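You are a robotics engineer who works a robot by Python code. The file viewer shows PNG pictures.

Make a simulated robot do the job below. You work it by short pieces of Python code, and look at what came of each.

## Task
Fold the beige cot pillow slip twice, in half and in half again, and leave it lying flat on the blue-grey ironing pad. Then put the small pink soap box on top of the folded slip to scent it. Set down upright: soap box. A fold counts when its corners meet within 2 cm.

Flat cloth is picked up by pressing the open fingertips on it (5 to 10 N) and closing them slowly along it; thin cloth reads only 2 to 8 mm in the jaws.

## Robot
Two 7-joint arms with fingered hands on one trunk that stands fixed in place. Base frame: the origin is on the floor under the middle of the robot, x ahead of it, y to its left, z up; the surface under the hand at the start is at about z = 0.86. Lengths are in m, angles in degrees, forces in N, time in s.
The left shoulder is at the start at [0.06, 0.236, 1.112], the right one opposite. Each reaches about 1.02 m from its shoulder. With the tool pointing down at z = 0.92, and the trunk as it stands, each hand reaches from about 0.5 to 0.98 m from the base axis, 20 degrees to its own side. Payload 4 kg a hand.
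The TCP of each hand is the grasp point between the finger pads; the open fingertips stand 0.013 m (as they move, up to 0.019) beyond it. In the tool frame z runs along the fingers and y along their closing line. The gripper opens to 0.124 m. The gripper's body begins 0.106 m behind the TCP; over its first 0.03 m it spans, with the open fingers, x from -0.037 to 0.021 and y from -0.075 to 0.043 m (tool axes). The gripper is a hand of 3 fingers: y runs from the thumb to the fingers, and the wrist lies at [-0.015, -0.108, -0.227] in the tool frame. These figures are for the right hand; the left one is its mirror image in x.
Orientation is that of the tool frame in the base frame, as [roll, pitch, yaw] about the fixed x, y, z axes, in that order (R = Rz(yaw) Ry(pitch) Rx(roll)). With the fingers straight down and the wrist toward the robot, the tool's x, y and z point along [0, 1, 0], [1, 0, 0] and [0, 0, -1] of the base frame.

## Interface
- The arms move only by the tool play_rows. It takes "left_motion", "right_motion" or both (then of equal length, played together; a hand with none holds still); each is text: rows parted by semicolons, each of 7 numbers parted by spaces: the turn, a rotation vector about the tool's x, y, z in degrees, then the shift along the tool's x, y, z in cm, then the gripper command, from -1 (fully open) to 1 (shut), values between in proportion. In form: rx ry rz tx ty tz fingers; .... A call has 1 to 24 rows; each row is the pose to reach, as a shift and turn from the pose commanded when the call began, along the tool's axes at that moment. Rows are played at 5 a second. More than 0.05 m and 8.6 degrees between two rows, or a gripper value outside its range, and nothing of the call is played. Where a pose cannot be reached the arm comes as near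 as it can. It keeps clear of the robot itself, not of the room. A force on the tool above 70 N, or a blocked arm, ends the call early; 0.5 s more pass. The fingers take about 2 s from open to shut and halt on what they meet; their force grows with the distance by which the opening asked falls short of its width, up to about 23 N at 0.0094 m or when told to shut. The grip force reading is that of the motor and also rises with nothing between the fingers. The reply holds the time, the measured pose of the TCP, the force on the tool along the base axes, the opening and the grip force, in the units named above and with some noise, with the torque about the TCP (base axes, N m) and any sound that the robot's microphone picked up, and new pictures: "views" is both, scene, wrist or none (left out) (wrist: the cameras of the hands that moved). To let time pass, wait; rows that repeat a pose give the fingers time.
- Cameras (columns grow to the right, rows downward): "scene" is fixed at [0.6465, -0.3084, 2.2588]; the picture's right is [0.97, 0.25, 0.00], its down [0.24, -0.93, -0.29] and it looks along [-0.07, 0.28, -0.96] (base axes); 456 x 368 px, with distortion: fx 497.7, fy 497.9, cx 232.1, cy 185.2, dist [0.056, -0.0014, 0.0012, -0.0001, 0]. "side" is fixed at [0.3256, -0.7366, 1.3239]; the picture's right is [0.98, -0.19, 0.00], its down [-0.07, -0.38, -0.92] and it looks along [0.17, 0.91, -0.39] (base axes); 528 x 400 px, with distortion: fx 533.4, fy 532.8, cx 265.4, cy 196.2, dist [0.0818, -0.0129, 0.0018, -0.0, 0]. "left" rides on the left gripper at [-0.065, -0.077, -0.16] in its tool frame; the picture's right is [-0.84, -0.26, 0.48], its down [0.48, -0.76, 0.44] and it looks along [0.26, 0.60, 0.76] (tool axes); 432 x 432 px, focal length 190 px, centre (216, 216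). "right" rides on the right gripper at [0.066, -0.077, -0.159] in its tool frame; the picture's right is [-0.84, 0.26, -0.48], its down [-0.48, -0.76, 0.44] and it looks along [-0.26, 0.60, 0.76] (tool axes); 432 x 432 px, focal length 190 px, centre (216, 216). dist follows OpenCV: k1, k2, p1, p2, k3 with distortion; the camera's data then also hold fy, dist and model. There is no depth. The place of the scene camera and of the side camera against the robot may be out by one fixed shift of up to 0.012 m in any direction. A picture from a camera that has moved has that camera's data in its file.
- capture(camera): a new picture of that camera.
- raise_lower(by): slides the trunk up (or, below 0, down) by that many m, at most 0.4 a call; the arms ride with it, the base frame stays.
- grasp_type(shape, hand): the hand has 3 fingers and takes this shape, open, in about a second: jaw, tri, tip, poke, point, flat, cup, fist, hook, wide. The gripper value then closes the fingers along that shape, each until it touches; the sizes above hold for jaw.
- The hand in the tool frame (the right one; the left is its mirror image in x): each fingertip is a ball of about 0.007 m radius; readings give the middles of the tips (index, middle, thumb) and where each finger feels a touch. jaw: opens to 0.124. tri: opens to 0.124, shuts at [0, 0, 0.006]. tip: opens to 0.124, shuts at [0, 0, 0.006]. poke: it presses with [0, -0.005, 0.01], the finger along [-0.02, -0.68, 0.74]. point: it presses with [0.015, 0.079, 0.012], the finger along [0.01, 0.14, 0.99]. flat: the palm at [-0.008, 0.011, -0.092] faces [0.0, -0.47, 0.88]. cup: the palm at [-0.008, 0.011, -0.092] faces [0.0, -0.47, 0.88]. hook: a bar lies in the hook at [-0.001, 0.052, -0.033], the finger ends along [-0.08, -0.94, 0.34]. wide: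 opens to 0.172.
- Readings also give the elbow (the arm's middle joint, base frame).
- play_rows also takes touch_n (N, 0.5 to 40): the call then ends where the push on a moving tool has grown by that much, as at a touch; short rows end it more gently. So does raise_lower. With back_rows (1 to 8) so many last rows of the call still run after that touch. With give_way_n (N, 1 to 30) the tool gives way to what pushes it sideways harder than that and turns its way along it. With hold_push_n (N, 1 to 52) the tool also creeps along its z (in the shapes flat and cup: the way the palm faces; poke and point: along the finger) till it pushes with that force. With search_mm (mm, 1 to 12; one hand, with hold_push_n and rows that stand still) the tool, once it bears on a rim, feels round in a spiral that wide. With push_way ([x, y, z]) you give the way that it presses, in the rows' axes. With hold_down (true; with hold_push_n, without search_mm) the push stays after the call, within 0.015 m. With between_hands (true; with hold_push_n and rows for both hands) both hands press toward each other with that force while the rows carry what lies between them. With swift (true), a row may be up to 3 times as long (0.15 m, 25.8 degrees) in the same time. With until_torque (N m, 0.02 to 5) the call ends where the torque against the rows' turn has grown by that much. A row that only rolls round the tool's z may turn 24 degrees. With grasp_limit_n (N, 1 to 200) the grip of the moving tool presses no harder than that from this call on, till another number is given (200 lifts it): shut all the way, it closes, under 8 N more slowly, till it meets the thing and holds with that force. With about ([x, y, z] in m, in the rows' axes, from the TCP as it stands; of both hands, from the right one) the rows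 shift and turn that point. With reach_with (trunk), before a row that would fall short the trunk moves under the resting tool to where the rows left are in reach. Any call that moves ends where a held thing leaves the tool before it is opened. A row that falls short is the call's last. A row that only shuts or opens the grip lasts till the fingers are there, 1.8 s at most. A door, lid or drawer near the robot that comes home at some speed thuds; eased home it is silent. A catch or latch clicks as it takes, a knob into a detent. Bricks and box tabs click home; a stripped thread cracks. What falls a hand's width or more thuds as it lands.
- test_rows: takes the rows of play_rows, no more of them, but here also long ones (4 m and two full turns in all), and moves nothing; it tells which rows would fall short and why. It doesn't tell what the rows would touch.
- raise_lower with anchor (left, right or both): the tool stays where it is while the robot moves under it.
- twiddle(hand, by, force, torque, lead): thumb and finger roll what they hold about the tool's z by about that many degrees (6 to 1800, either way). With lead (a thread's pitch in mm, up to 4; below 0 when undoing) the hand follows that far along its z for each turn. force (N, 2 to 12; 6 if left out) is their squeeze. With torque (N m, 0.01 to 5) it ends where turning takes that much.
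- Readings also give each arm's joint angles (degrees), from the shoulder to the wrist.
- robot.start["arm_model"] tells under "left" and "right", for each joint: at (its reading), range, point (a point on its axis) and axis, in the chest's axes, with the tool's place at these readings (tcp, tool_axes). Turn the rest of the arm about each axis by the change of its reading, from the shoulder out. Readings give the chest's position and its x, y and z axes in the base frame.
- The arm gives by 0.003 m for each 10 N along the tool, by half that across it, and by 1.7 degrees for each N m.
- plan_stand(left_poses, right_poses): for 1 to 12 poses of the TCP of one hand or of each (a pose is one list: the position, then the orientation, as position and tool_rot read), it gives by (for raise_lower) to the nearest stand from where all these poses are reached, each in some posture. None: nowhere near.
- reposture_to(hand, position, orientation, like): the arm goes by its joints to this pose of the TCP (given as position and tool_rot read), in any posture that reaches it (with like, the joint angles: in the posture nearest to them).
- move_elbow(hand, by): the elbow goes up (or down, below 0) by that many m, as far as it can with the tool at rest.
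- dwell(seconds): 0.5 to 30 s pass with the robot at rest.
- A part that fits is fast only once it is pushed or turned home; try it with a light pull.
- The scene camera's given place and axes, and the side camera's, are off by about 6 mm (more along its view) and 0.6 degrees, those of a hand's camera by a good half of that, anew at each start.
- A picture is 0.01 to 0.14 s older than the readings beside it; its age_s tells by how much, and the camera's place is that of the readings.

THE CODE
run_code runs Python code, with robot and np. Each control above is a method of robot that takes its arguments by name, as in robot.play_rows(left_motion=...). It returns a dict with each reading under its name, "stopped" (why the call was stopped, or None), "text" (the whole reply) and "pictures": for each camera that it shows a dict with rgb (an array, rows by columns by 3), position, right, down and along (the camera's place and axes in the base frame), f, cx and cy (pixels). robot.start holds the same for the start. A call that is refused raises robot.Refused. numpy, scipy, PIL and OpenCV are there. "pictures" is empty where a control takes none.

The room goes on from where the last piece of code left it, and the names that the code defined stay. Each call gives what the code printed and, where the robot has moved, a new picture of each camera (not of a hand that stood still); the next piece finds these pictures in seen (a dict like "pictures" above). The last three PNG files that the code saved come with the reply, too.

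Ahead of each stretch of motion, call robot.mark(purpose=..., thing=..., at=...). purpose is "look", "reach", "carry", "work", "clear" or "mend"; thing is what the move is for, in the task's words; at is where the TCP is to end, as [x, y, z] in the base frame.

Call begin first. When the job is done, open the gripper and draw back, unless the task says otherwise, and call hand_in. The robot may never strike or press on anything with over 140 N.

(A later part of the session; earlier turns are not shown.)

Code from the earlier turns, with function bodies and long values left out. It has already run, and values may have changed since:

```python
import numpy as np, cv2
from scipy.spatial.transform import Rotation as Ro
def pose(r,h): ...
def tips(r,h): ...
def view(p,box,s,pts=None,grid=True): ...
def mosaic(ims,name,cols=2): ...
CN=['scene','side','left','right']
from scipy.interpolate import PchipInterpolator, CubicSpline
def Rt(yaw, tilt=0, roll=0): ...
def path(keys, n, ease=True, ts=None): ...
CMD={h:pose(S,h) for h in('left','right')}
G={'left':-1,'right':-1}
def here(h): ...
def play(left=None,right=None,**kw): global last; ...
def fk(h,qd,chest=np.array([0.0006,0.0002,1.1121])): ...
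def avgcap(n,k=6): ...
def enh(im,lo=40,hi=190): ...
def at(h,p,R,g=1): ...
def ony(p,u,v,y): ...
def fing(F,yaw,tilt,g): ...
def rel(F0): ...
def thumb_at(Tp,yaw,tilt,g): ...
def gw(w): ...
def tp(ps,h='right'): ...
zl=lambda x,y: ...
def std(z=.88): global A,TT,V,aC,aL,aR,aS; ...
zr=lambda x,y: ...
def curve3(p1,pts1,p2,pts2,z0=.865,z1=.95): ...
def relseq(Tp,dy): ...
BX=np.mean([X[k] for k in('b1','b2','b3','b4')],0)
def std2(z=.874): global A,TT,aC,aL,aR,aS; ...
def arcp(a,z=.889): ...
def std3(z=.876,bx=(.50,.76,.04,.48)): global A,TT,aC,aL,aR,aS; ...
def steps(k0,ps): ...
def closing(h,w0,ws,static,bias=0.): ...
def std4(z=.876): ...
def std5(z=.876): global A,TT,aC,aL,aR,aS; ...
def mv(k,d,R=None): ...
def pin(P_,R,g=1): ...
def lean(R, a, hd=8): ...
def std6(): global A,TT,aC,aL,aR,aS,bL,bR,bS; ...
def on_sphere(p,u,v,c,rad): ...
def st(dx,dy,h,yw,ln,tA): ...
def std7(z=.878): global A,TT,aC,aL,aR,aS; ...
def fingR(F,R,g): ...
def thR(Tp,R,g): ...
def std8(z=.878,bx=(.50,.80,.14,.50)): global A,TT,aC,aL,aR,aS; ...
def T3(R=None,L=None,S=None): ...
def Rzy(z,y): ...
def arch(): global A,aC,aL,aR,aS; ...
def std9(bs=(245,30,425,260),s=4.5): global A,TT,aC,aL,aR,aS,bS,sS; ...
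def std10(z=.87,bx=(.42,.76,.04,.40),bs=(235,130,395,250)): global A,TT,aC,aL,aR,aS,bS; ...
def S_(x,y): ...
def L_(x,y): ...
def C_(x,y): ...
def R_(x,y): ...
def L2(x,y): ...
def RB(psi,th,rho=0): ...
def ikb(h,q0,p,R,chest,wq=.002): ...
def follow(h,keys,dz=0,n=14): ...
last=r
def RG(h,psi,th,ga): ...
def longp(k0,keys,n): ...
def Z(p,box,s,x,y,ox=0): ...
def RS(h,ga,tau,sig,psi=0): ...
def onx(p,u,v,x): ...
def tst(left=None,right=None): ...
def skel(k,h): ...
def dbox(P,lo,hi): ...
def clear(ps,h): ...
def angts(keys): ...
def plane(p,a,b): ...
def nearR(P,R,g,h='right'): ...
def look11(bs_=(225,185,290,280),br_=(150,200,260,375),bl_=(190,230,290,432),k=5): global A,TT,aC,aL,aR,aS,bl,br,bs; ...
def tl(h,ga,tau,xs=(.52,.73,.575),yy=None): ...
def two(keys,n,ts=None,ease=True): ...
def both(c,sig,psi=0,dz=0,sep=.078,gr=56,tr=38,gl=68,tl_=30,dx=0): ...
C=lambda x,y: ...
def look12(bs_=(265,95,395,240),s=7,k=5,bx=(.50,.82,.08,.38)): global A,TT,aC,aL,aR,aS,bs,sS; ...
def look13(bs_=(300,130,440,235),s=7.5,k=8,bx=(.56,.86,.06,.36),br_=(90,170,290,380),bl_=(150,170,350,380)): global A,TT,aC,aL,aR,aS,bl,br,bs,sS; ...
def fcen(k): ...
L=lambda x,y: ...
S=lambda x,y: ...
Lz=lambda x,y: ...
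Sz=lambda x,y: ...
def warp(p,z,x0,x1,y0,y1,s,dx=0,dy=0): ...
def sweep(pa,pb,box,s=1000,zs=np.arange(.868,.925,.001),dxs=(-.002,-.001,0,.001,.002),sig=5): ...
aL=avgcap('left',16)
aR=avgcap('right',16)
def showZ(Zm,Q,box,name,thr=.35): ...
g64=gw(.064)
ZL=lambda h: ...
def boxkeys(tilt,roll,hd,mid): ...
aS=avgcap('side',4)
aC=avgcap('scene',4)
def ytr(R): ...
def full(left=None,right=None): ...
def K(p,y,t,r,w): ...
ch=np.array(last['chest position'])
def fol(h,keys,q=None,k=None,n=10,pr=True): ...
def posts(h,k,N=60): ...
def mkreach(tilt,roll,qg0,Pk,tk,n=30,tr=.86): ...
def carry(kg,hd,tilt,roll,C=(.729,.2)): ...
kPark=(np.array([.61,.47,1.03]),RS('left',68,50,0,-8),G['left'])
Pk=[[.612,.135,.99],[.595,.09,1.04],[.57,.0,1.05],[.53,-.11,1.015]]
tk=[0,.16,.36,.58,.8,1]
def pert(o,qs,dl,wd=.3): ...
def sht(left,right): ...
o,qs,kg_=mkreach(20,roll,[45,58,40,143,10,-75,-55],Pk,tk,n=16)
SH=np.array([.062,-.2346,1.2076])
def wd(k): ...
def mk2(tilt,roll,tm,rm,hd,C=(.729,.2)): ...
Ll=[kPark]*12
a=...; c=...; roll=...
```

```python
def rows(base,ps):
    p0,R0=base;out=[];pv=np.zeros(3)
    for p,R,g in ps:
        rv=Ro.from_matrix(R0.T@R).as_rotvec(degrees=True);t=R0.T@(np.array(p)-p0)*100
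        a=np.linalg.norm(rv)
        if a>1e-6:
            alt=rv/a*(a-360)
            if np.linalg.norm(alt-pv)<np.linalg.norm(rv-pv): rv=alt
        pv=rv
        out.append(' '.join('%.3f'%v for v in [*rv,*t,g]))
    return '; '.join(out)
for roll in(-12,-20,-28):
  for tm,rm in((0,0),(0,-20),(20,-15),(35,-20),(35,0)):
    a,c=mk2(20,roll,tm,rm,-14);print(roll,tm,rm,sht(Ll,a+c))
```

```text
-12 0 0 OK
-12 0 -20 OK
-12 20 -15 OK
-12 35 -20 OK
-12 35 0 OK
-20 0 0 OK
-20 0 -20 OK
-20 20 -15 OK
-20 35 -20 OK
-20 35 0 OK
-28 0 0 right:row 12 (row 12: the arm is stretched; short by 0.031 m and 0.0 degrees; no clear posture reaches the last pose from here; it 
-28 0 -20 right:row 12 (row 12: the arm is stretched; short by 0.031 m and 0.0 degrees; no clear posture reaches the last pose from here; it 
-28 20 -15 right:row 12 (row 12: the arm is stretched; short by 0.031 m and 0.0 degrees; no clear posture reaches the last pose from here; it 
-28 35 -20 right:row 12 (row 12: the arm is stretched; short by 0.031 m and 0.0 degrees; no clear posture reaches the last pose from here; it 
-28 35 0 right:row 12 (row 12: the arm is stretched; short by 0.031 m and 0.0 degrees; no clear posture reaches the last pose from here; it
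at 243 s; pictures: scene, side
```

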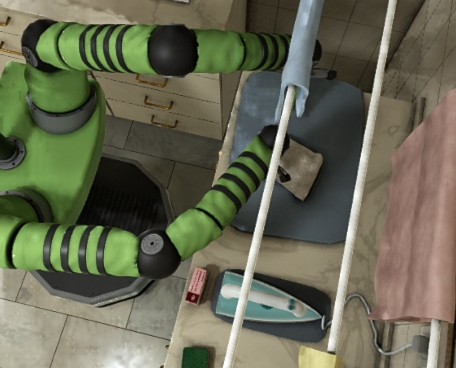

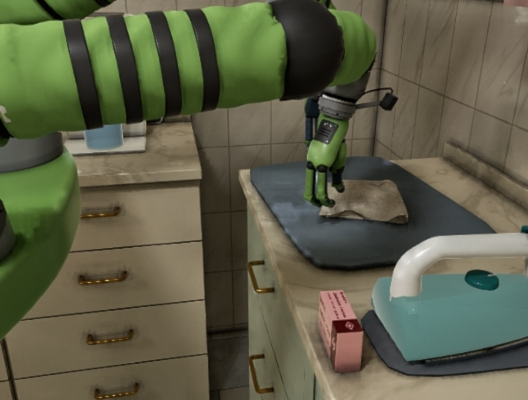

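```python
look13()
```

```text
[[0.6574 0.3312 0.942 ]
 [0.6403 0.3301 0.9441]
 [0.6545 0.2981 0.9635]
 [0.6139 0.124  0.9196]
 [0.6021 0.137  0.9219]
 [0.64   0.1535 0.9346]]
at 243 s; pictures: a.png, b.png, c.png
```

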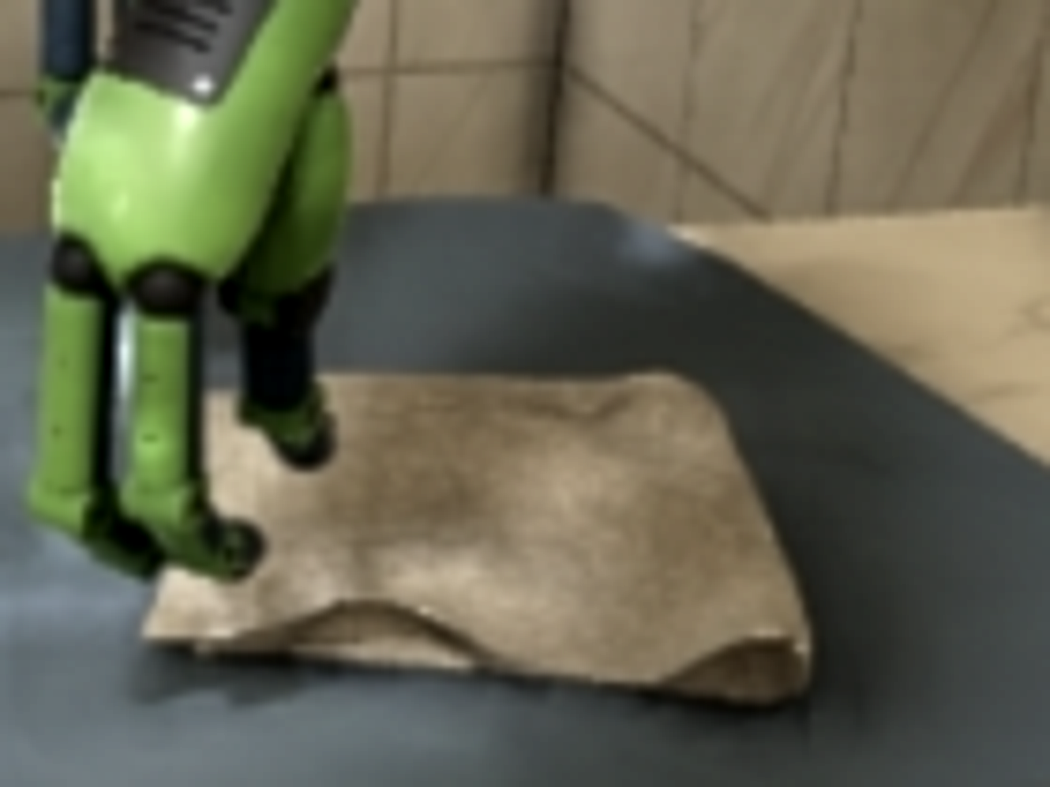

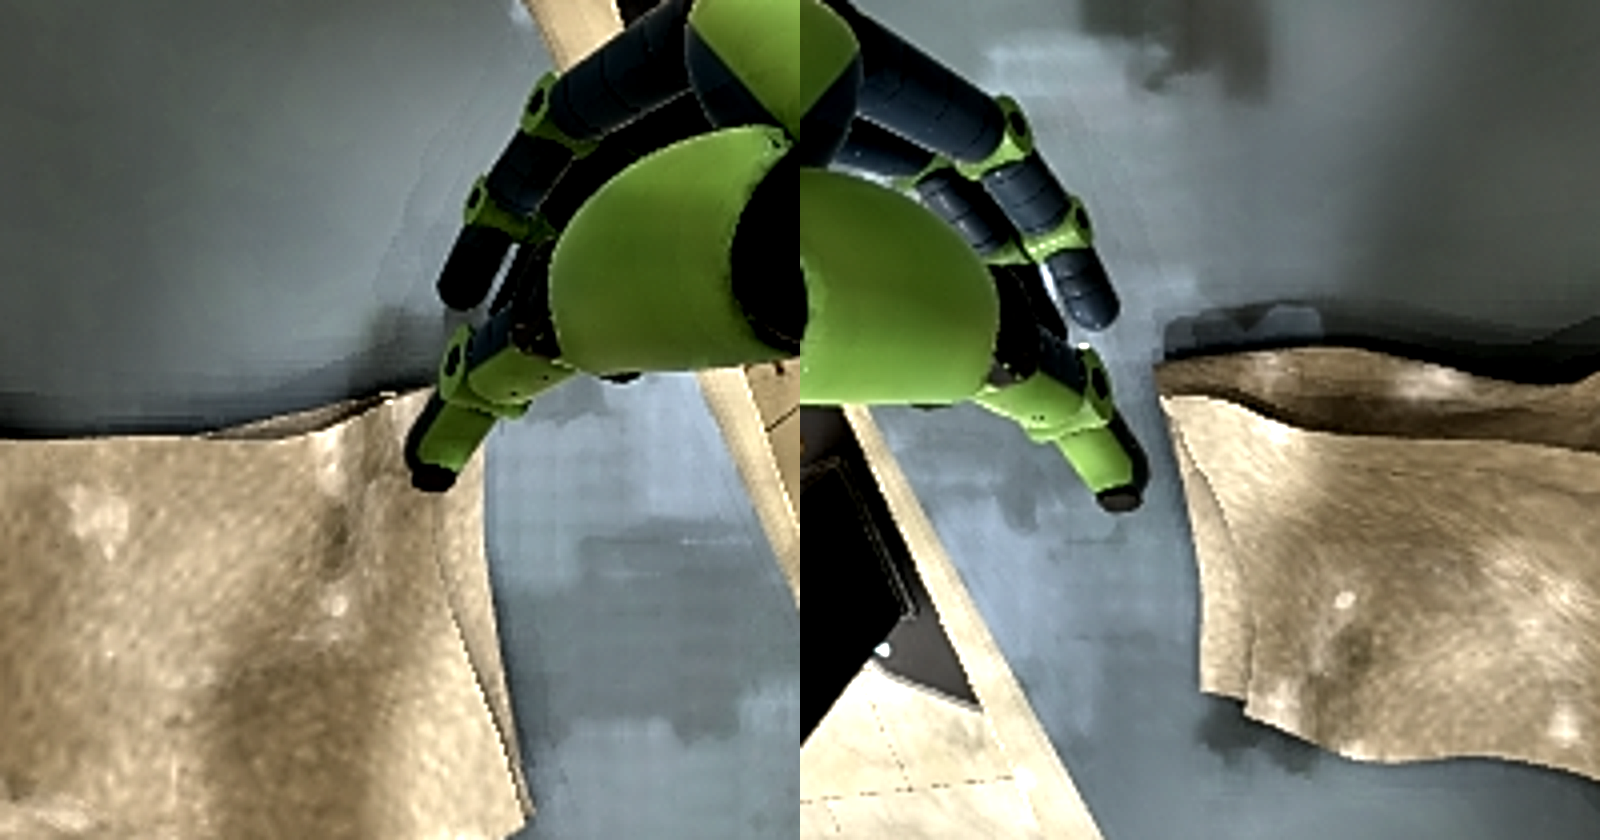

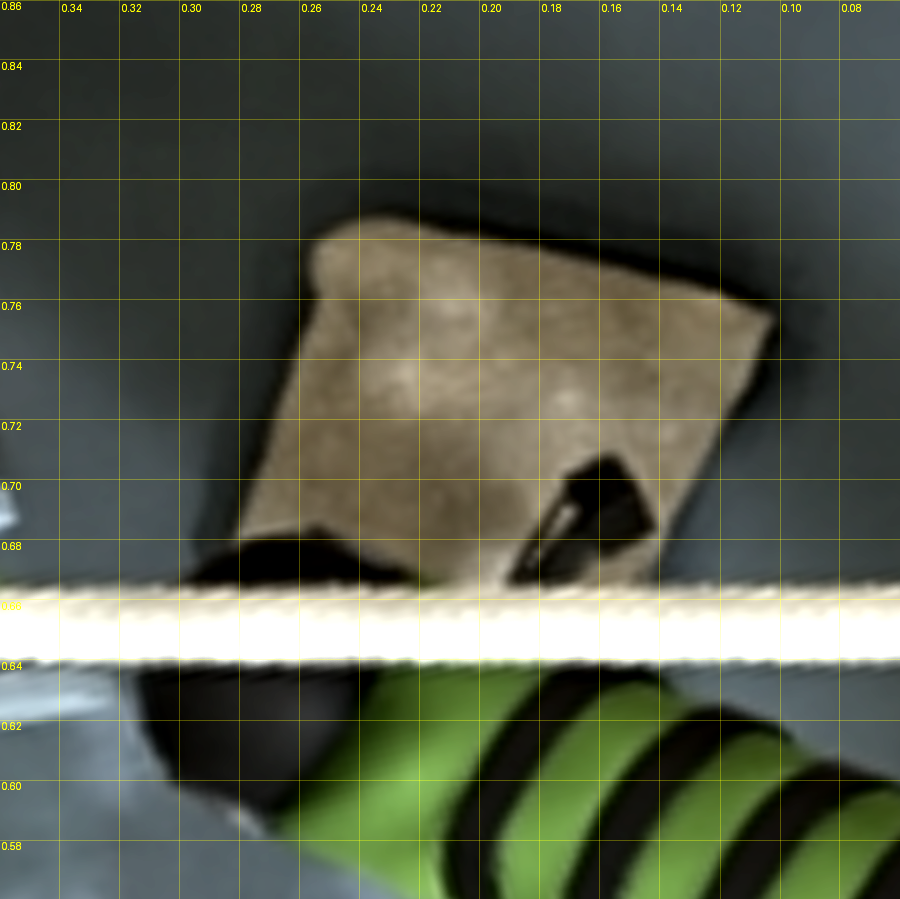

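```python
box=(.58,.81,.08,.31)
Zm,Q=sweep(aL,aR,box);showZ(Zm,Q,box,'a.png');Zm0,Q0=Zm,Q
aL0,aR0,aS0,aC0=aL,aR,aS,aC
print()
for roll in(-15,-10,-5,0,8):
  for tm,rm in((0,-10),(10,-12),(20,-15)):
    a,c=mk2(20,roll,tm,rm,-14);print(roll,tm,rm,min(wd(k) for k in a+c),sht(Ll,a+c))
```

```text
-0.002 0.483; -0.001 0.508; 0 0.534; 0.001 0.588; 0.002 0.601; 
-15 0 -10 0.323 OK
-15 10 -12 0.323 OK
-15 20 -15 0.323 OK
-10 0 -10 0.314 OK
-10 10 -12 0.314 OK
-10 20 -15 0.314 OK
-5 0 -10 0.307 OK
-5 10 -12 0.307 OK
-5 20 -15 0.307 OK
0 0 -10 0.302 OK
0 10 -12 0.302 OK
0 20 -15 0.302 OK
8 0 -10 0.298 OK
8 10 -12 0.298 OK
8 20 -15 0.298 OK
at 243 s; pictures: scene, side, a.png
```

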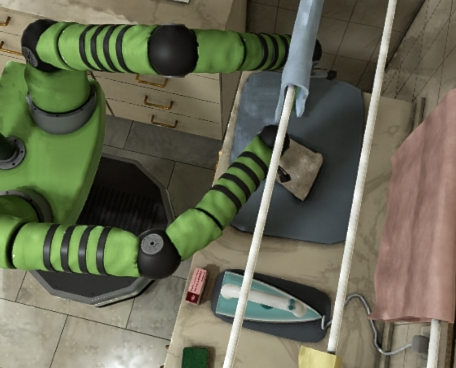

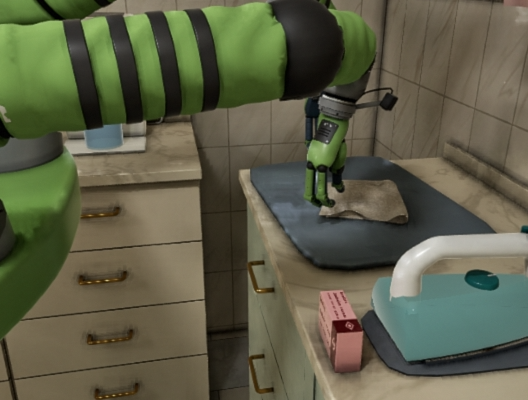

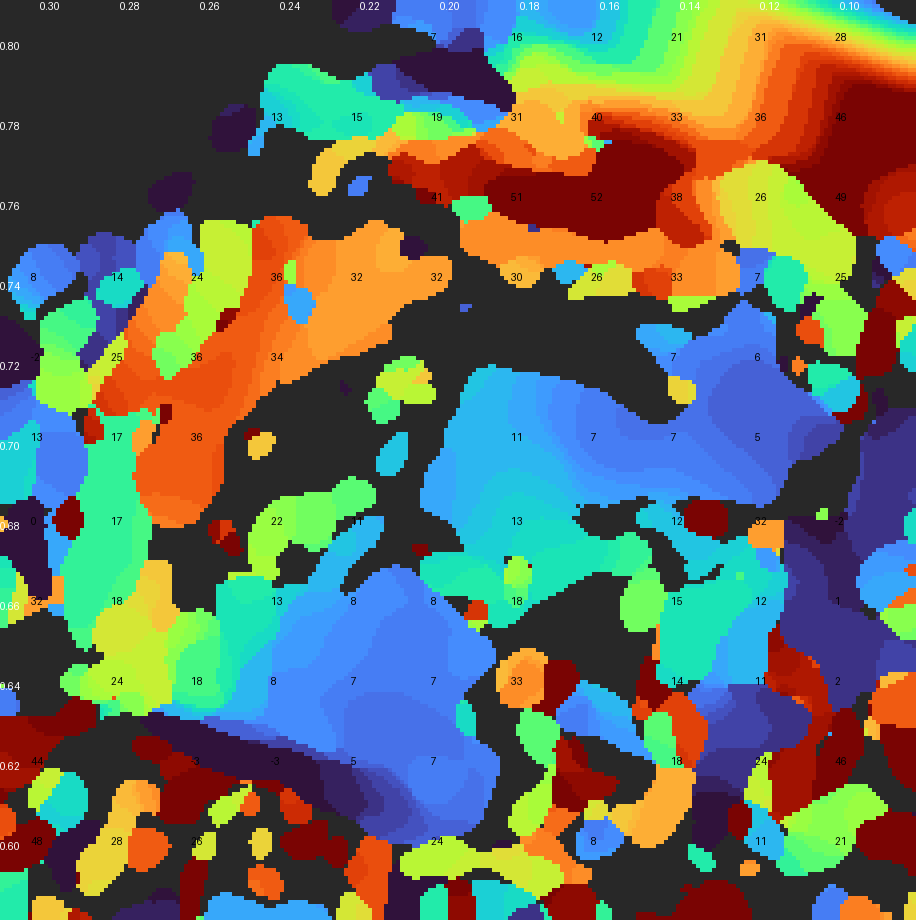

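```python
roll=-10;tilt=20
Rg=Rt(-2.7,tilt,roll);kg=fingR([BX[0]+.0157+.007+.0065,BX[1]-.0013,.908],Rg,g64)
e0=ytr(CMD['right'][1]);e0[0]+=360
def sp(tk,V,ts):
    f=PchipInterpolator(tk,np.array(V,float));return [(f(t)[:3],Rt(*f(t)[3:6]),gw(f(t)[6])) for t in ts]
V=[[*CMD['right'][0],*e0,.04],
   [.615,.132,.985,198,-21,-9,.043],
   [.598,.10,1.035,141,-9,-12,.05],
   [.578,.04,1.05,84,6,-13,.057],
   [.552,-.04,1.03,35,16,-12,.063],
   [*(kg[0]+[.003,.095,.085]),4,20,-10,.068],
   [*(kg[0]+[-.002,.04,.042]),-2.7,20,-10,.068]]
tk=[0,3.5,11,18.5,25,30,34]
RR=sp(tk,V,np.arange(1,35))
print(steps(here('right'),RR),[wd(k) for k in RR[-12:]])
print(clear(RR,'right'))
LL=path([here('left'),(np.array([.645,.35,1.0]),RS('left',68,50,-5,-14),G['left']),(np.array([.62,.43,1.02]),RS('left',68,50,0,-8),G['left'])],12)
LL+=[LL[-1]]*22
print(clear(LL,'left')['cloth'])
print(tst(LL[:21],RR[:21]))
a,c=mk2(20,roll,10,-12,-14)
seq=RR[2::3]+[RR[-1],kg]+c;print(sht([LL[min(33,3*i+2)] for i in range(len(seq))],seq))
print(np.degrees(Ro.from_matrix(CMD['right'][1].T@RR[20][1]).magnitude()))
q,_=fol('right',RR[2::3]+[RR[-1],kg]+c,n=3)
print(tp(kg))
```

```text
(np.float64(0.0182), np.float64(8.3)) [np.float64(0.391), np.float64(0.373), np.float64(0.358), np.float64(0.346), np.float64(0.335), np.float64(0.327), np.float64(0.322), np.float64(0.319), np.float64(0.317), np.float64(0.316), np.float64(0.314), np.float64(0.313)]
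{'slab': (0.058, 33), 'front': (0.081, 33), 'handle': (0.212, 0), 'pad': (0.059, 0), 'cloth': (0.019, 0), 'box': (0.01, 33), 'iron': (0.01, 29)}
(0.042, 0)
every row is in reach
OK
151.85426548259088
   [0.62 0.13 0.98] [-159.  -21.   -9.] [  -2.   81.   59.   69.  -61.   90. -140.] err 0.000 elb [ 0.46 -0.2   1.26] wr [0.64 0.12 1.23]
   [0.61 0.12 1.01] [-179.  -18.  -10.] [   0.   78.   61.   71.  -56.   86. -121.] err 0.000 elb [ 0.46 -0.22  1.28] wr [0.64 0.1  1.25]
   [0.6  0.11 1.03] [157. -13. -11.] [   5.   75.   62.   76.  -50.   77. -100.] err 0.000 elb [ 0.45 -0.26  1.29] wr [0.64 0.06 1.27]
   [0.6  0.09 1.04] [133.  -7. -12.] [ 11.  70.  61.  85. -48.  64. -80.] err 0.000 elb [ 0.44 -0.31  1.31] wr [0.63 0.01 1.27]
   [0.59 0.07 1.05] [111.  -1. -13.] [ 17.  63.  59.  97. -48.  45. -59.] err 0.000 elb [ 0.42 -0.36  1.34] wr [ 0.59 -0.04  1.27]
   [0.58 0.04 1.05] [ 88.   5. -13.] [ 18.  49.  49. 110. -52.  21. -33.] err 0.000 elb [ 0.37 -0.38  1.41] wr [ 0.54 -0.08  1.26]
   [0.57 0.01 1.05] [ 65.  10. -13.] [-12.  33.   7. 123. -33. -11. -22.] err 0.000 elb [ 0.3  -0.29  1.52] wr [ 0.47 -0.11  1.25]
   [ 0.56 -0.03  1.03] [ 42.  15. -12.] [-31.  32. -13. 134.  -1. -30. -29.] err 0.000 elb [ 0.27 -0.23  1.55] wr [ 0.41 -0.11  1.22]
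   [ 0.54 -0.07  1.02] [ 20.  18. -11.] [-39.  35. -18. 140.  23. -46. -28.] err 0.000 elb [ 0.27 -0.19  1.54] wr [ 0.37 -0.1   1.2 ]
   [ 0.52 -0.1   0.99] [  4.  20. -10.] [-40.  41. -18. 143.  36. -56. -21.] err 0.000 elb [ 0.29 -0.16  1.53] wr [ 0.34 -0.09  1.16]
   [ 0.52 -0.15  0.96] [ -2.  20. -10.] [-36.  46. -19. 144.  36. -61. -16.] err 0.000 elb [ 0.32 -0.16  1.5 ] wr [ 0.34 -0.11  1.13]
   [ 0.52 -0.16  0.94] [ -3.  20. -10.] [-34.  48. -19. 144.  33. -63. -14.] err 0.000 elb [ 0.33 -0.16  1.49] wr [ 0.34 -0.13  1.12]
   [ 0.52 -0.2   0.9 ] [ -3.  20. -10.] [-26.  54. -22. 143.  24. -68.  -9.] err 0.000 elb [ 0.37 -0.17  1.45] wr [ 0.34 -0.17  1.08]
   [ 0.52 -0.17  0.93] [ -3.  20. -10.] [-31.  49. -20. 144.  30. -64. -12.] err 0.000 elb [ 0.35 -0.17  1.48] wr [ 0.35 -0.14  1.11]
   [ 0.54 -0.06  0.96] [ -6.  20. -10.] [-43.  50. -13. 133.  57. -57. -24.] err 0.000 elb [ 0.31 -0.1   1.5 ] wr [ 0.37 -0.02  1.14]
   [0.63 0.09 0.98] [-11.  20. -10.] [-46.  61.  -7. 100.  84. -57. -52.] err 0.000 elb [ 0.32 -0.04  1.45] wr [0.46 0.15 1.16]
   [0.72 0.2  0.96] [-14.  20. -10.] [-43.  81.  -2.  60.  95. -62. -74.] err 0.000 elb [0.35 0.01 1.32] wr [0.55 0.27 1.14]
   [0.73 0.2  0.92] [-14.  20. -10.] [-42.  86.  -2.  56.  95. -61. -73.] err 0.000 elb [0.36 0.02 1.29] wr [0.56 0.27 1.1 ]
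[[ 0.5539 -0.1938  0.9067]
 [ 0.5521 -0.2105  0.9095]
 [ 0.4935 -0.1991  0.8846]]
at 243 s; pictures: scene, side
```

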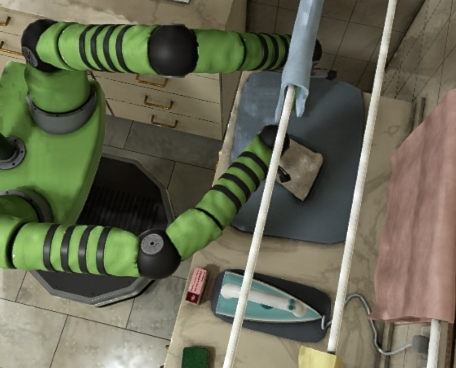

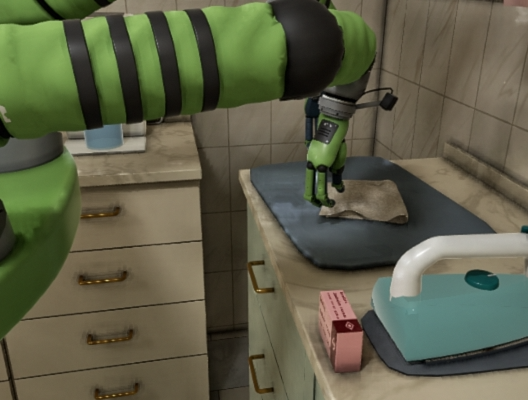

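```python
V[4][0]=.546;V[5][0]-=.007
RR=sp(tk,V,np.arange(1,35));print(clear(RR,'right'),steps(here('right'),RR))
t=tst(LL[:24],RR[:24]);print(t)
if 'every row' in t:
    robot.mark(purpose='reach',thing='soap box',at=[float(v) for v in kg[0].round(3)])
    play(LL[:24],RR[:24],views='none')
    print(last['right_joint angles'],last['right_elbow'],last['left_joint angles'])
    print(sht(None,RR[24:]+[kg]+c))
```

```text
{'slab': (0.058, 33), 'front': (0.081, 33), 'handle': (0.212, 0), 'pad': (0.059, 0), 'cloth': (0.019, 0), 'box': (0.01, 33), 'iron': (0.014, 33)} (np.float64(0.0182), np.float64(8.3))
every row is in reach
t 248.8 stopped None
left [0.621, 0.4317, 1.0203] [-140.4, 0.0, -166.4] F [-0.5, 0.3, 0.3] w 0.025 gf 0.1 
    tips [[-0.0083, 0.0194, 0.005], [0.0089, 0.0198, 0.0048], [0.0003, -0.0191, 0.0082]] q [-19.5, 51.8, -67.7, 92.9, -139.8, -55.7, -130.4] elb [0.3759, 0.2475, 1.4569]
right [0.5503, -0.0282, 1.0342] [164.5, 11.5, 128.8] F [-0.2, 0.6, -0.3] w 0.0472 gf 0.1 
    tips [[0.0083, 0.032, 0.0049], [-0.0088, 0.031, 0.0055], [-0.0004, -0.0325, 0.007]] q [-41.3, 33.6, -24.9, 135.4, -9.5, -32.6, -17.1] elb [0.26, -0.1977, 1.5571]
[-41.3, 33.6, -24.9, 135.4, -9.5, -32.6, -17.1] [0.26, -0.1977, 1.5571] [-19.5, 51.8, -67.7, 92.9, -139.8, -55.7, -130.4]
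OK
at 249 s; pictures: scene, right, left, side
```

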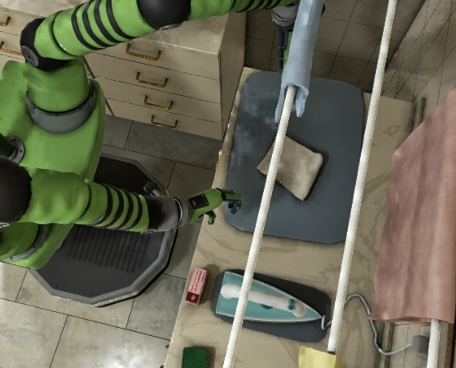

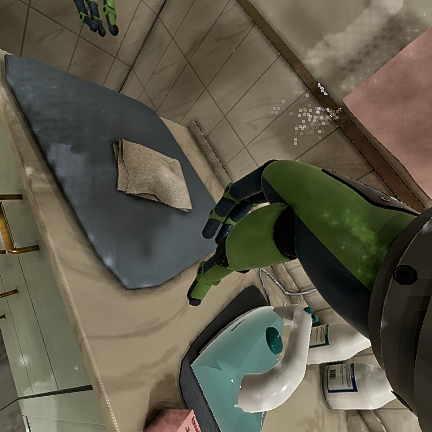

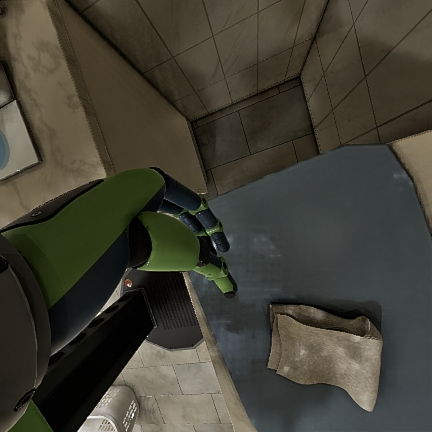

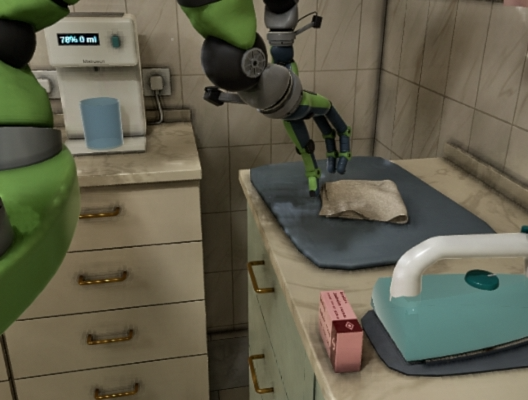

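```python
A1={n:avgcap(n,8) for n in CN}
mosaic([enh(view(A1['left'],(255,285,395,425),6),10,150),enh(view(A1['right'],(95,115,215,235),7),10,150)],'a.png')
play(None,RR[24:],views='none')
A2={n:avgcap(n,6) for n in ('right','side','scene')}
c_,s_=np.cos(np.radians(-2.7)),np.sin(np.radians(-2.7))
def boxpts(C,hd,zb,zt_=None):
    c_,s_=np.cos(np.radians(hd)),np.sin(np.radians(hd))
    return np.array([[C[0]+a*.01575*c_-b*.044*s_,C[1]+a*.01575*s_+b*.044*c_,z] for z in(zb+.0585,zb) for a in(-1,1) for b in(-1,1)])
BP=boxpts(BX,-2.7,.8607);TT=tips(last,'right');print(TT)
mosaic([view(A2['right'],(100,150,330,420),3.3,np.vstack([BP,TT])),view(A2['side'],(280,220,420,390),5.2,np.vstack([BP,TT]))],'b.png')
```

```text
t 251.3 stopped None
left [0.621, 0.4317, 1.0202] [-140.4, 0.0, -166.4] F [1.1, 0.4, 0.5] w 0.025 gf 0.1 
    tips [[-0.0083, 0.0194, 0.005], [0.0089, 0.0198, 0.0048], [0.0003, -0.0191, 0.0082]] q [-19.5, 51.7, -67.8, 92.9, -139.9, -55.7, -130.4] elb [0.3753, 0.2467, 1.4568]
right [0.5186, -0.159, 0.942] [159.9, 9.3, 84.0] F [0.1, -0.8, 0.7] w 0.0536 gf 0.1 
    tips [[0.0077, 0.0332, 0.0043], [-0.0082, 0.0347, 0.0054], [0.0004, -0.0355, 0.0076]] q [-44.8, 52.5, -30.8, 144.0, 30.2, -58.1, -3.0] elb [0.3149, -0.1035, 1.4889]
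[[ 0.552  -0.1537  0.948 ]
 [ 0.5521 -0.1695  0.9501]
 [ 0.4878 -0.1585  0.9229]]
at 251 s; pictures: scene, right, side, a.png, b.png
```

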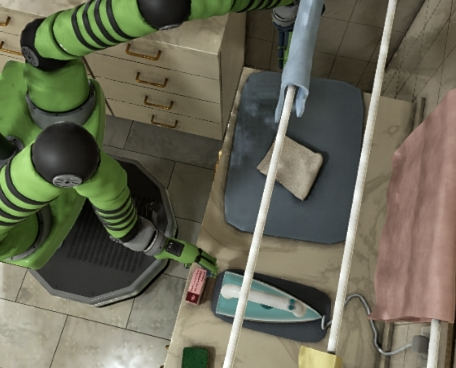

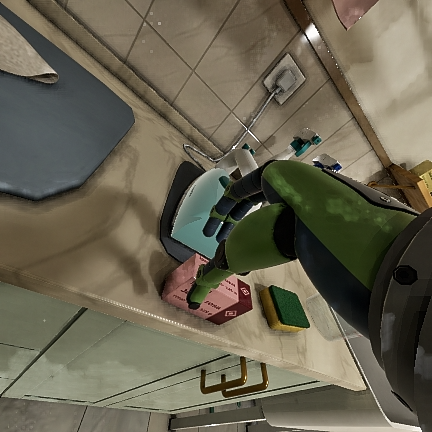

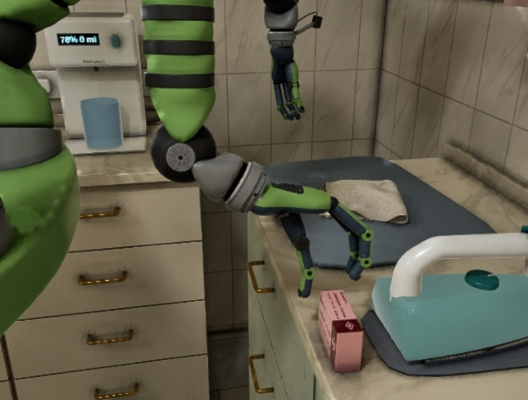

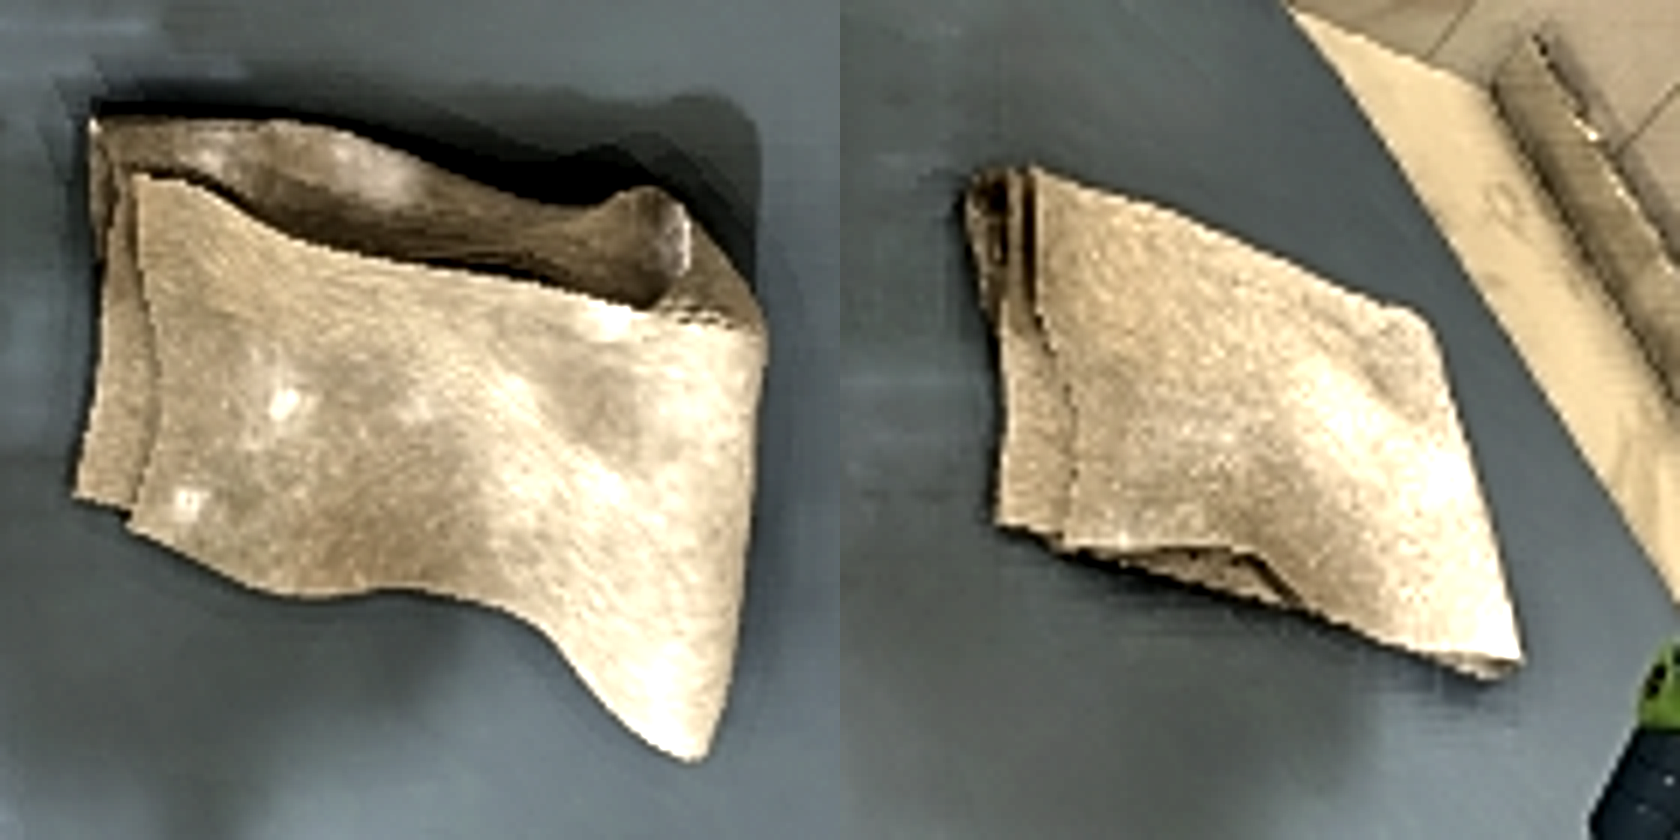

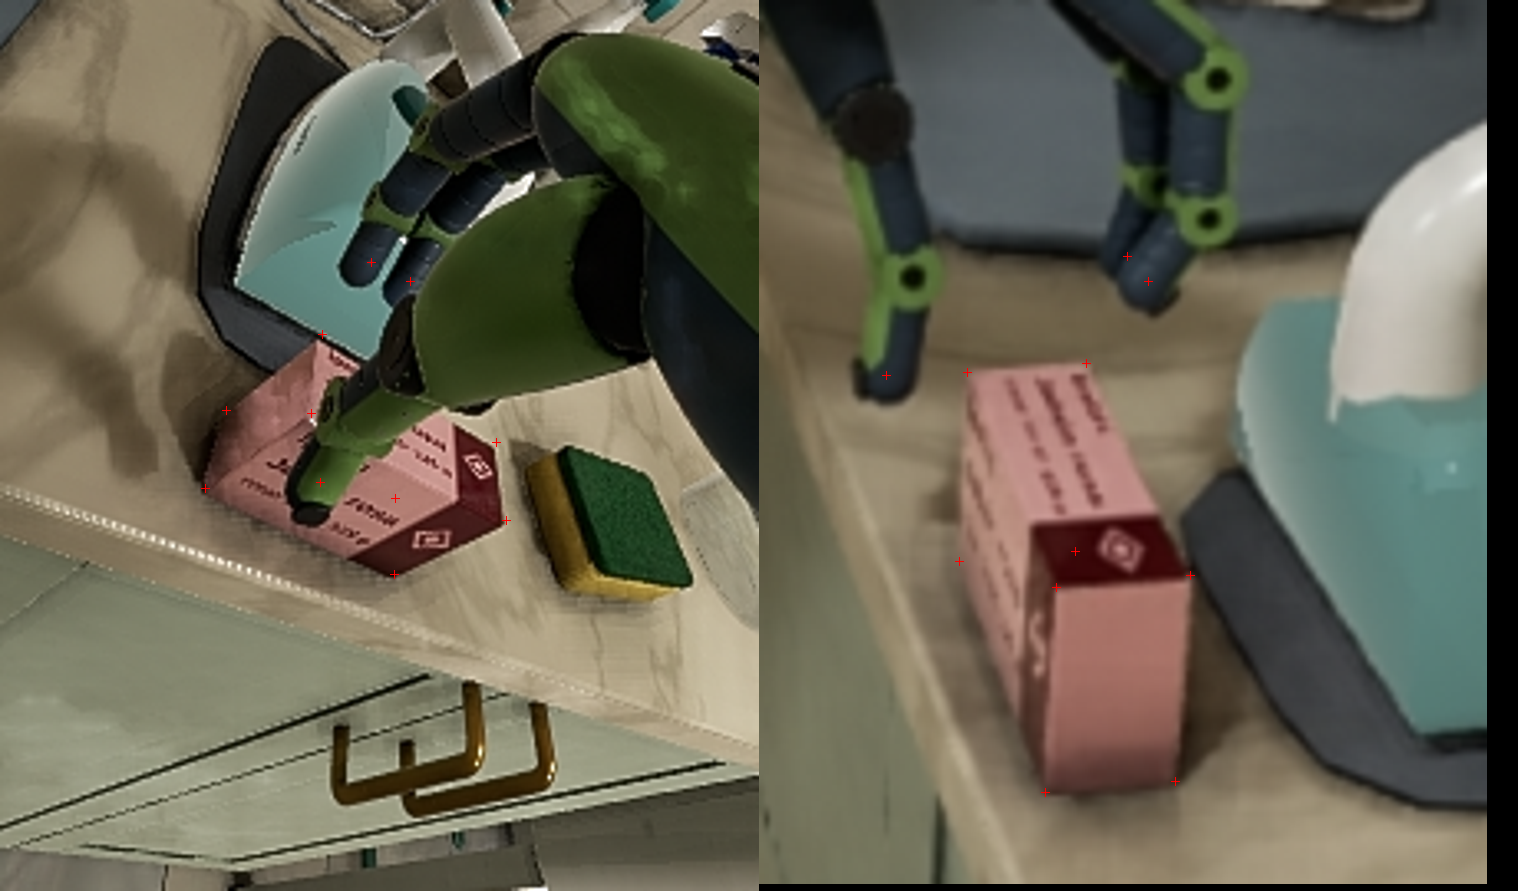

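```python
ps=path([here('right'),(kg[0]+[-.0005,.013,.014],Rg,gw(.066)),kg],5)
ps+=[(kg[0],Rg,gw(.058)),(kg[0],Rg,1)]
print(clear(ps[:5],'right'),tst(None,ps))
play(None,ps,views='none',grasp_limit_n=9)
print(last['text'])
A3={n:avgcap(n,6) for n in ('right','side','scene')}
TT=tips(last,'right');print(TT)
mosaic([view(A3['right'],(100,150,330,420),3.3,np.vstack([BP,TT])),view(A3['side'],(280,220,420,390),5.2,np.vstack([BP,TT]))],'b.png')
```

```text
{'slab': (0.017, 4), 'front': (0.04, 4), 'handle': (0.344, 4), 'pad': (0.166, 0), 'cloth': (0.246, 0), 'box': (-0.001, 4), 'iron': (0.013, 2)} every row is in reach
t 253.8 stopped None
left [0.6209, 0.4317, 1.0203] [-140.4, 0.0, -166.4] F [0.4, 0.3, -0.4] w 0.025 gf 0.1 
    tips [[-0.0083, 0.0194, 0.005], [0.0089, 0.0198, 0.0048], [0.0003, -0.0191, 0.0082]] q [-19.5, 51.7, -67.8, 92.9, -139.9, -55.7, -130.4] elb [0.3753, 0.2467, 1.4568]
right [0.5204, -0.1978, 0.8999] [159.9, 9.3, 84.0] F [0.3, 0.2, -0.6] w 0.0385 gf 9.1 
    tips [[0.0074, 0.0252, 0.0035], [-0.0091, 0.0281, 0.0037], [0.0, -0.0227, 0.008]] q [-36.5, 58.9, -31.3, 143.1, 22.1, -64.9, 2.0] elb [0.3603, -0.1108, 1.446]
time_s: 253.8
left_position: [0.6209, 0.4317, 1.0203]
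left_tool_rot: [-140.4, 0.0, -166.4]
left_contact_force: [0.4, 0.3, -0.4]
left_mean force: [-0.23, -0.04, 0.03]
left_torque: [-0.01, -0.02, 0.0]
left_width: 0.025
left_grasp_force: 0.1
left_shape: jaw
left_fingertips: [[-0.0083, 0.0194, 0.005], [0.0089, 0.0198, 0.0048], [0.0003, -0.0191, 0.0082]]
left_joint angles: [-19.5, 51.7, -67.8, 92.9, -139.9, -55.7, -130.4]
left_elbow: [0.3753, 0.2467, 1.4568]
right_position: [0.5204, -0.1978, 0.8999]
right_tool_rot: [159.9, 9.3, 84.0]
right_contact_force: [0.3, 0.2, -0.6]
right_mean force: [-0.11, 0.45, -0.03]
right_torque: [-0.03, 0.0, 0.04]
right_width: 0.0385
right_grasp_force: 9.1
right_shape: jaw
right_fingertips: [[0.0074, 0.0252, 0.0035], [-0.0091, 0.0281, 0.0037], [0.0, -0.0227, 0.008]]
right_touch: [[0.0065, 0.0219, 0.0011], [-0.0091, 0.0226, 0.002], [0.0026, -0.0058, -0.0153]]
right_joint angles: [-36.5, 58.9, -31.3, 143.1, 22.1, -64.9, 2.0]
right_elbow: [0.3603, -0.1108, 1.446]
right joints allow a turn about the tool's z of: [310.0, -260.0]
trunk travel left (down, up): [-0.575, 0.015]
chest position: [0.0024, 0.0004, 1.2107]
chest axes: [[1.0, 0.0, -0.0024], [0.0, 1.0, -0.0007], [0.0024, 0.0007, 1.0]]
[[ 0.546  -0.1923  0.904 ]
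 [ 0.5471 -0.2086  0.9075]
 [ 0.5017 -0.1983  0.8848]]
at 254 s; pictures: scene, right, side, b.png
```

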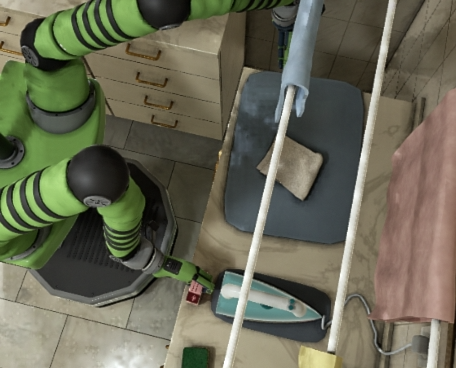

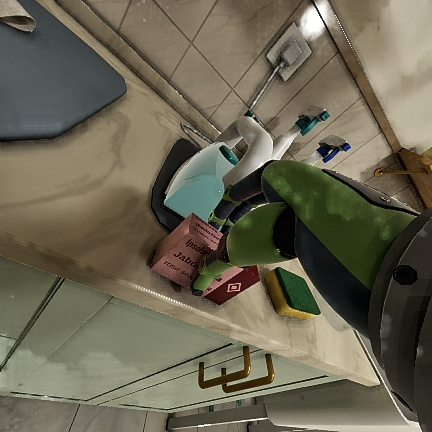

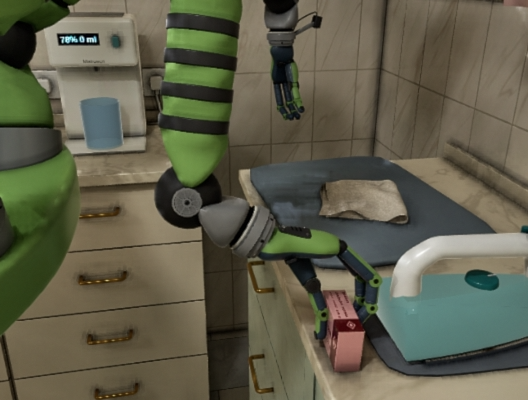

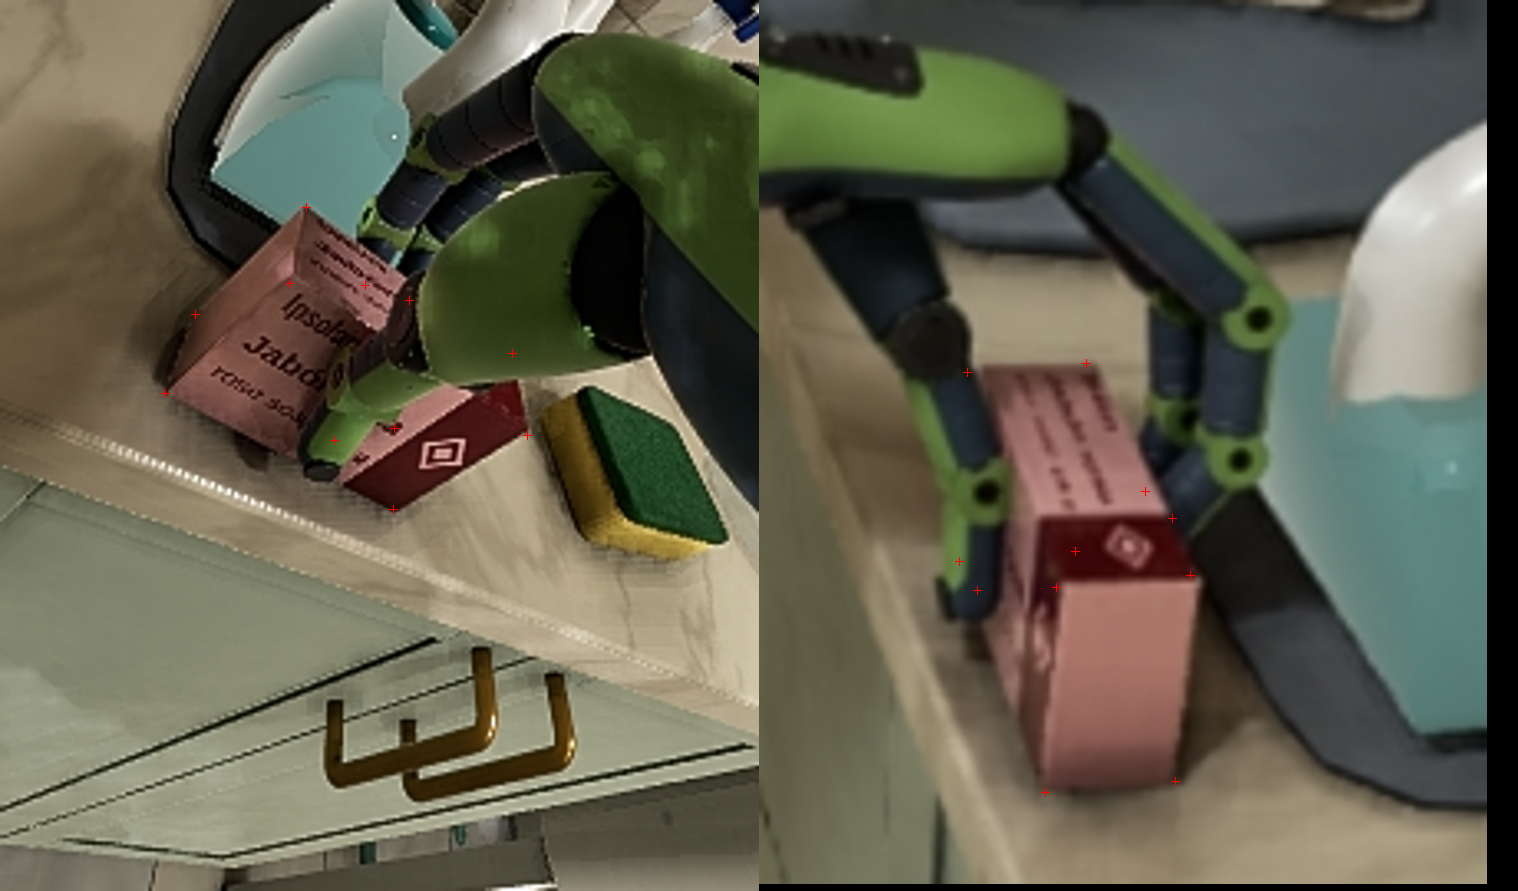

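```python
pG,RG=pose(last,'right')
offB=RG.T@(np.array([BX[0]+.0003,BX[1],.8612])-pG)   # box bottom centre in the tool frame
def kb(B,hd,tl=21.5,rl=-10,g=1):
    R=Rt(hd,tl,rl);return (np.array(B,float)-R@offB,R,g)
B0=CMD['right'][0]+CMD['right'][1]@offB;print(B0)
VV=np.array([[*B0,-2.7,20],[B0[0]-.001,B0[1]+.012,B0[2]+.022,-2.7,20],[.533,-.11,.92,-4,20.5],[.60,.04,.945,-9,21],[.69,.165,.94,-13,21.5],[.721,.201,.914,-14,21.5]])
f=PchipInterpolator([0,2.5,6.5,11.5,16,20],VV)
ps=[kb(f(t)[:3],*f(t)[3:]) for t in range(1,21)]
print(steps(here('right'),ps),clear(ps,'right'),[wd(k) for k in ps[:5]])
t=tst(None,ps+[kb([.729,.2,.877],-14)]);print(t)
if 'every row' in t:
    robot.mark(purpose='carry',thing='soap box',at=[float(v) for v in kb([.729,.2,.879],-14)[0].round(3)])
    play(None,ps,views='none');print(last['right_touch'],last['right_width'])
    A4={n:avgcap(n,6) for n in CN}
    p_,R_=pose(last,'right');Bc=p_+R_@offB;print(Bc)
    BP4=boxpts(Bc,-14,Bc[2])
    mosaic([view(A4['right'],(100,150,330,420),3.3,BP4),view(A4['side'],(310,110,440,240),6.8,BP4)],'b.png')
    enh(view(A4['left'],(240,270,420,432),5.5,BP4),10,170).save('a.png')
```

```text
[ 0.5252 -0.2019  0.863 ]
(np.float64(0.0393), np.float64(1.2)) {'slab': (0.034, 0), 'front': (0.055, 0), 'handle': (0.257, 12), 'pad': (0.064, 19), 'cloth': (0.024, 19), 'box': (-0.007, 0), 'iron': (0.021, 6)} [np.float64(0.314), np.float64(0.312), np.float64(0.312), np.float64(0.315), np.float64(0.322)]
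every row is in reach
t 258.2 stopped None
left [0.621, 0.4321, 1.0201] [-140.4, 0.0, -166.4] F [-0.2, 0.0, -0.1] w 0.025 gf 0.1 
    tips [[-0.0083, 0.0194, 0.005], [0.0089, 0.0198, 0.0048], [0.0003, -0.0191, 0.0082]] q [-19.7, 51.6, -67.9, 93.1, -139.9, -55.7, -130.3] elb [0.3746, 0.2465, 1.4559]
right [0.7153, 0.2038, 0.9511] [158.2, 9.3, 72.4] F [-0.4, 0.6, -1.2] w 0.0371 gf 8.6 
    tips [[0.008, 0.0248, 0.0053], [-0.0085, 0.0269, 0.0049], [-0.0007, -0.023, 0.009]] q [-51.0, 82.9, -15.6, 61.0, 106.4, -55.4, -72.3] elb [0.3213, 0.0461, 1.3238]
[[0.0075, 0.021, 0.0026], [-0.0092, 0.022, 0.0027], [0.0034, -0.0058, -0.0144]] 0.0371
[0.7195 0.2002 0.9125]
at 258 s; pictures: scene, right, side, b.png, a.png
```

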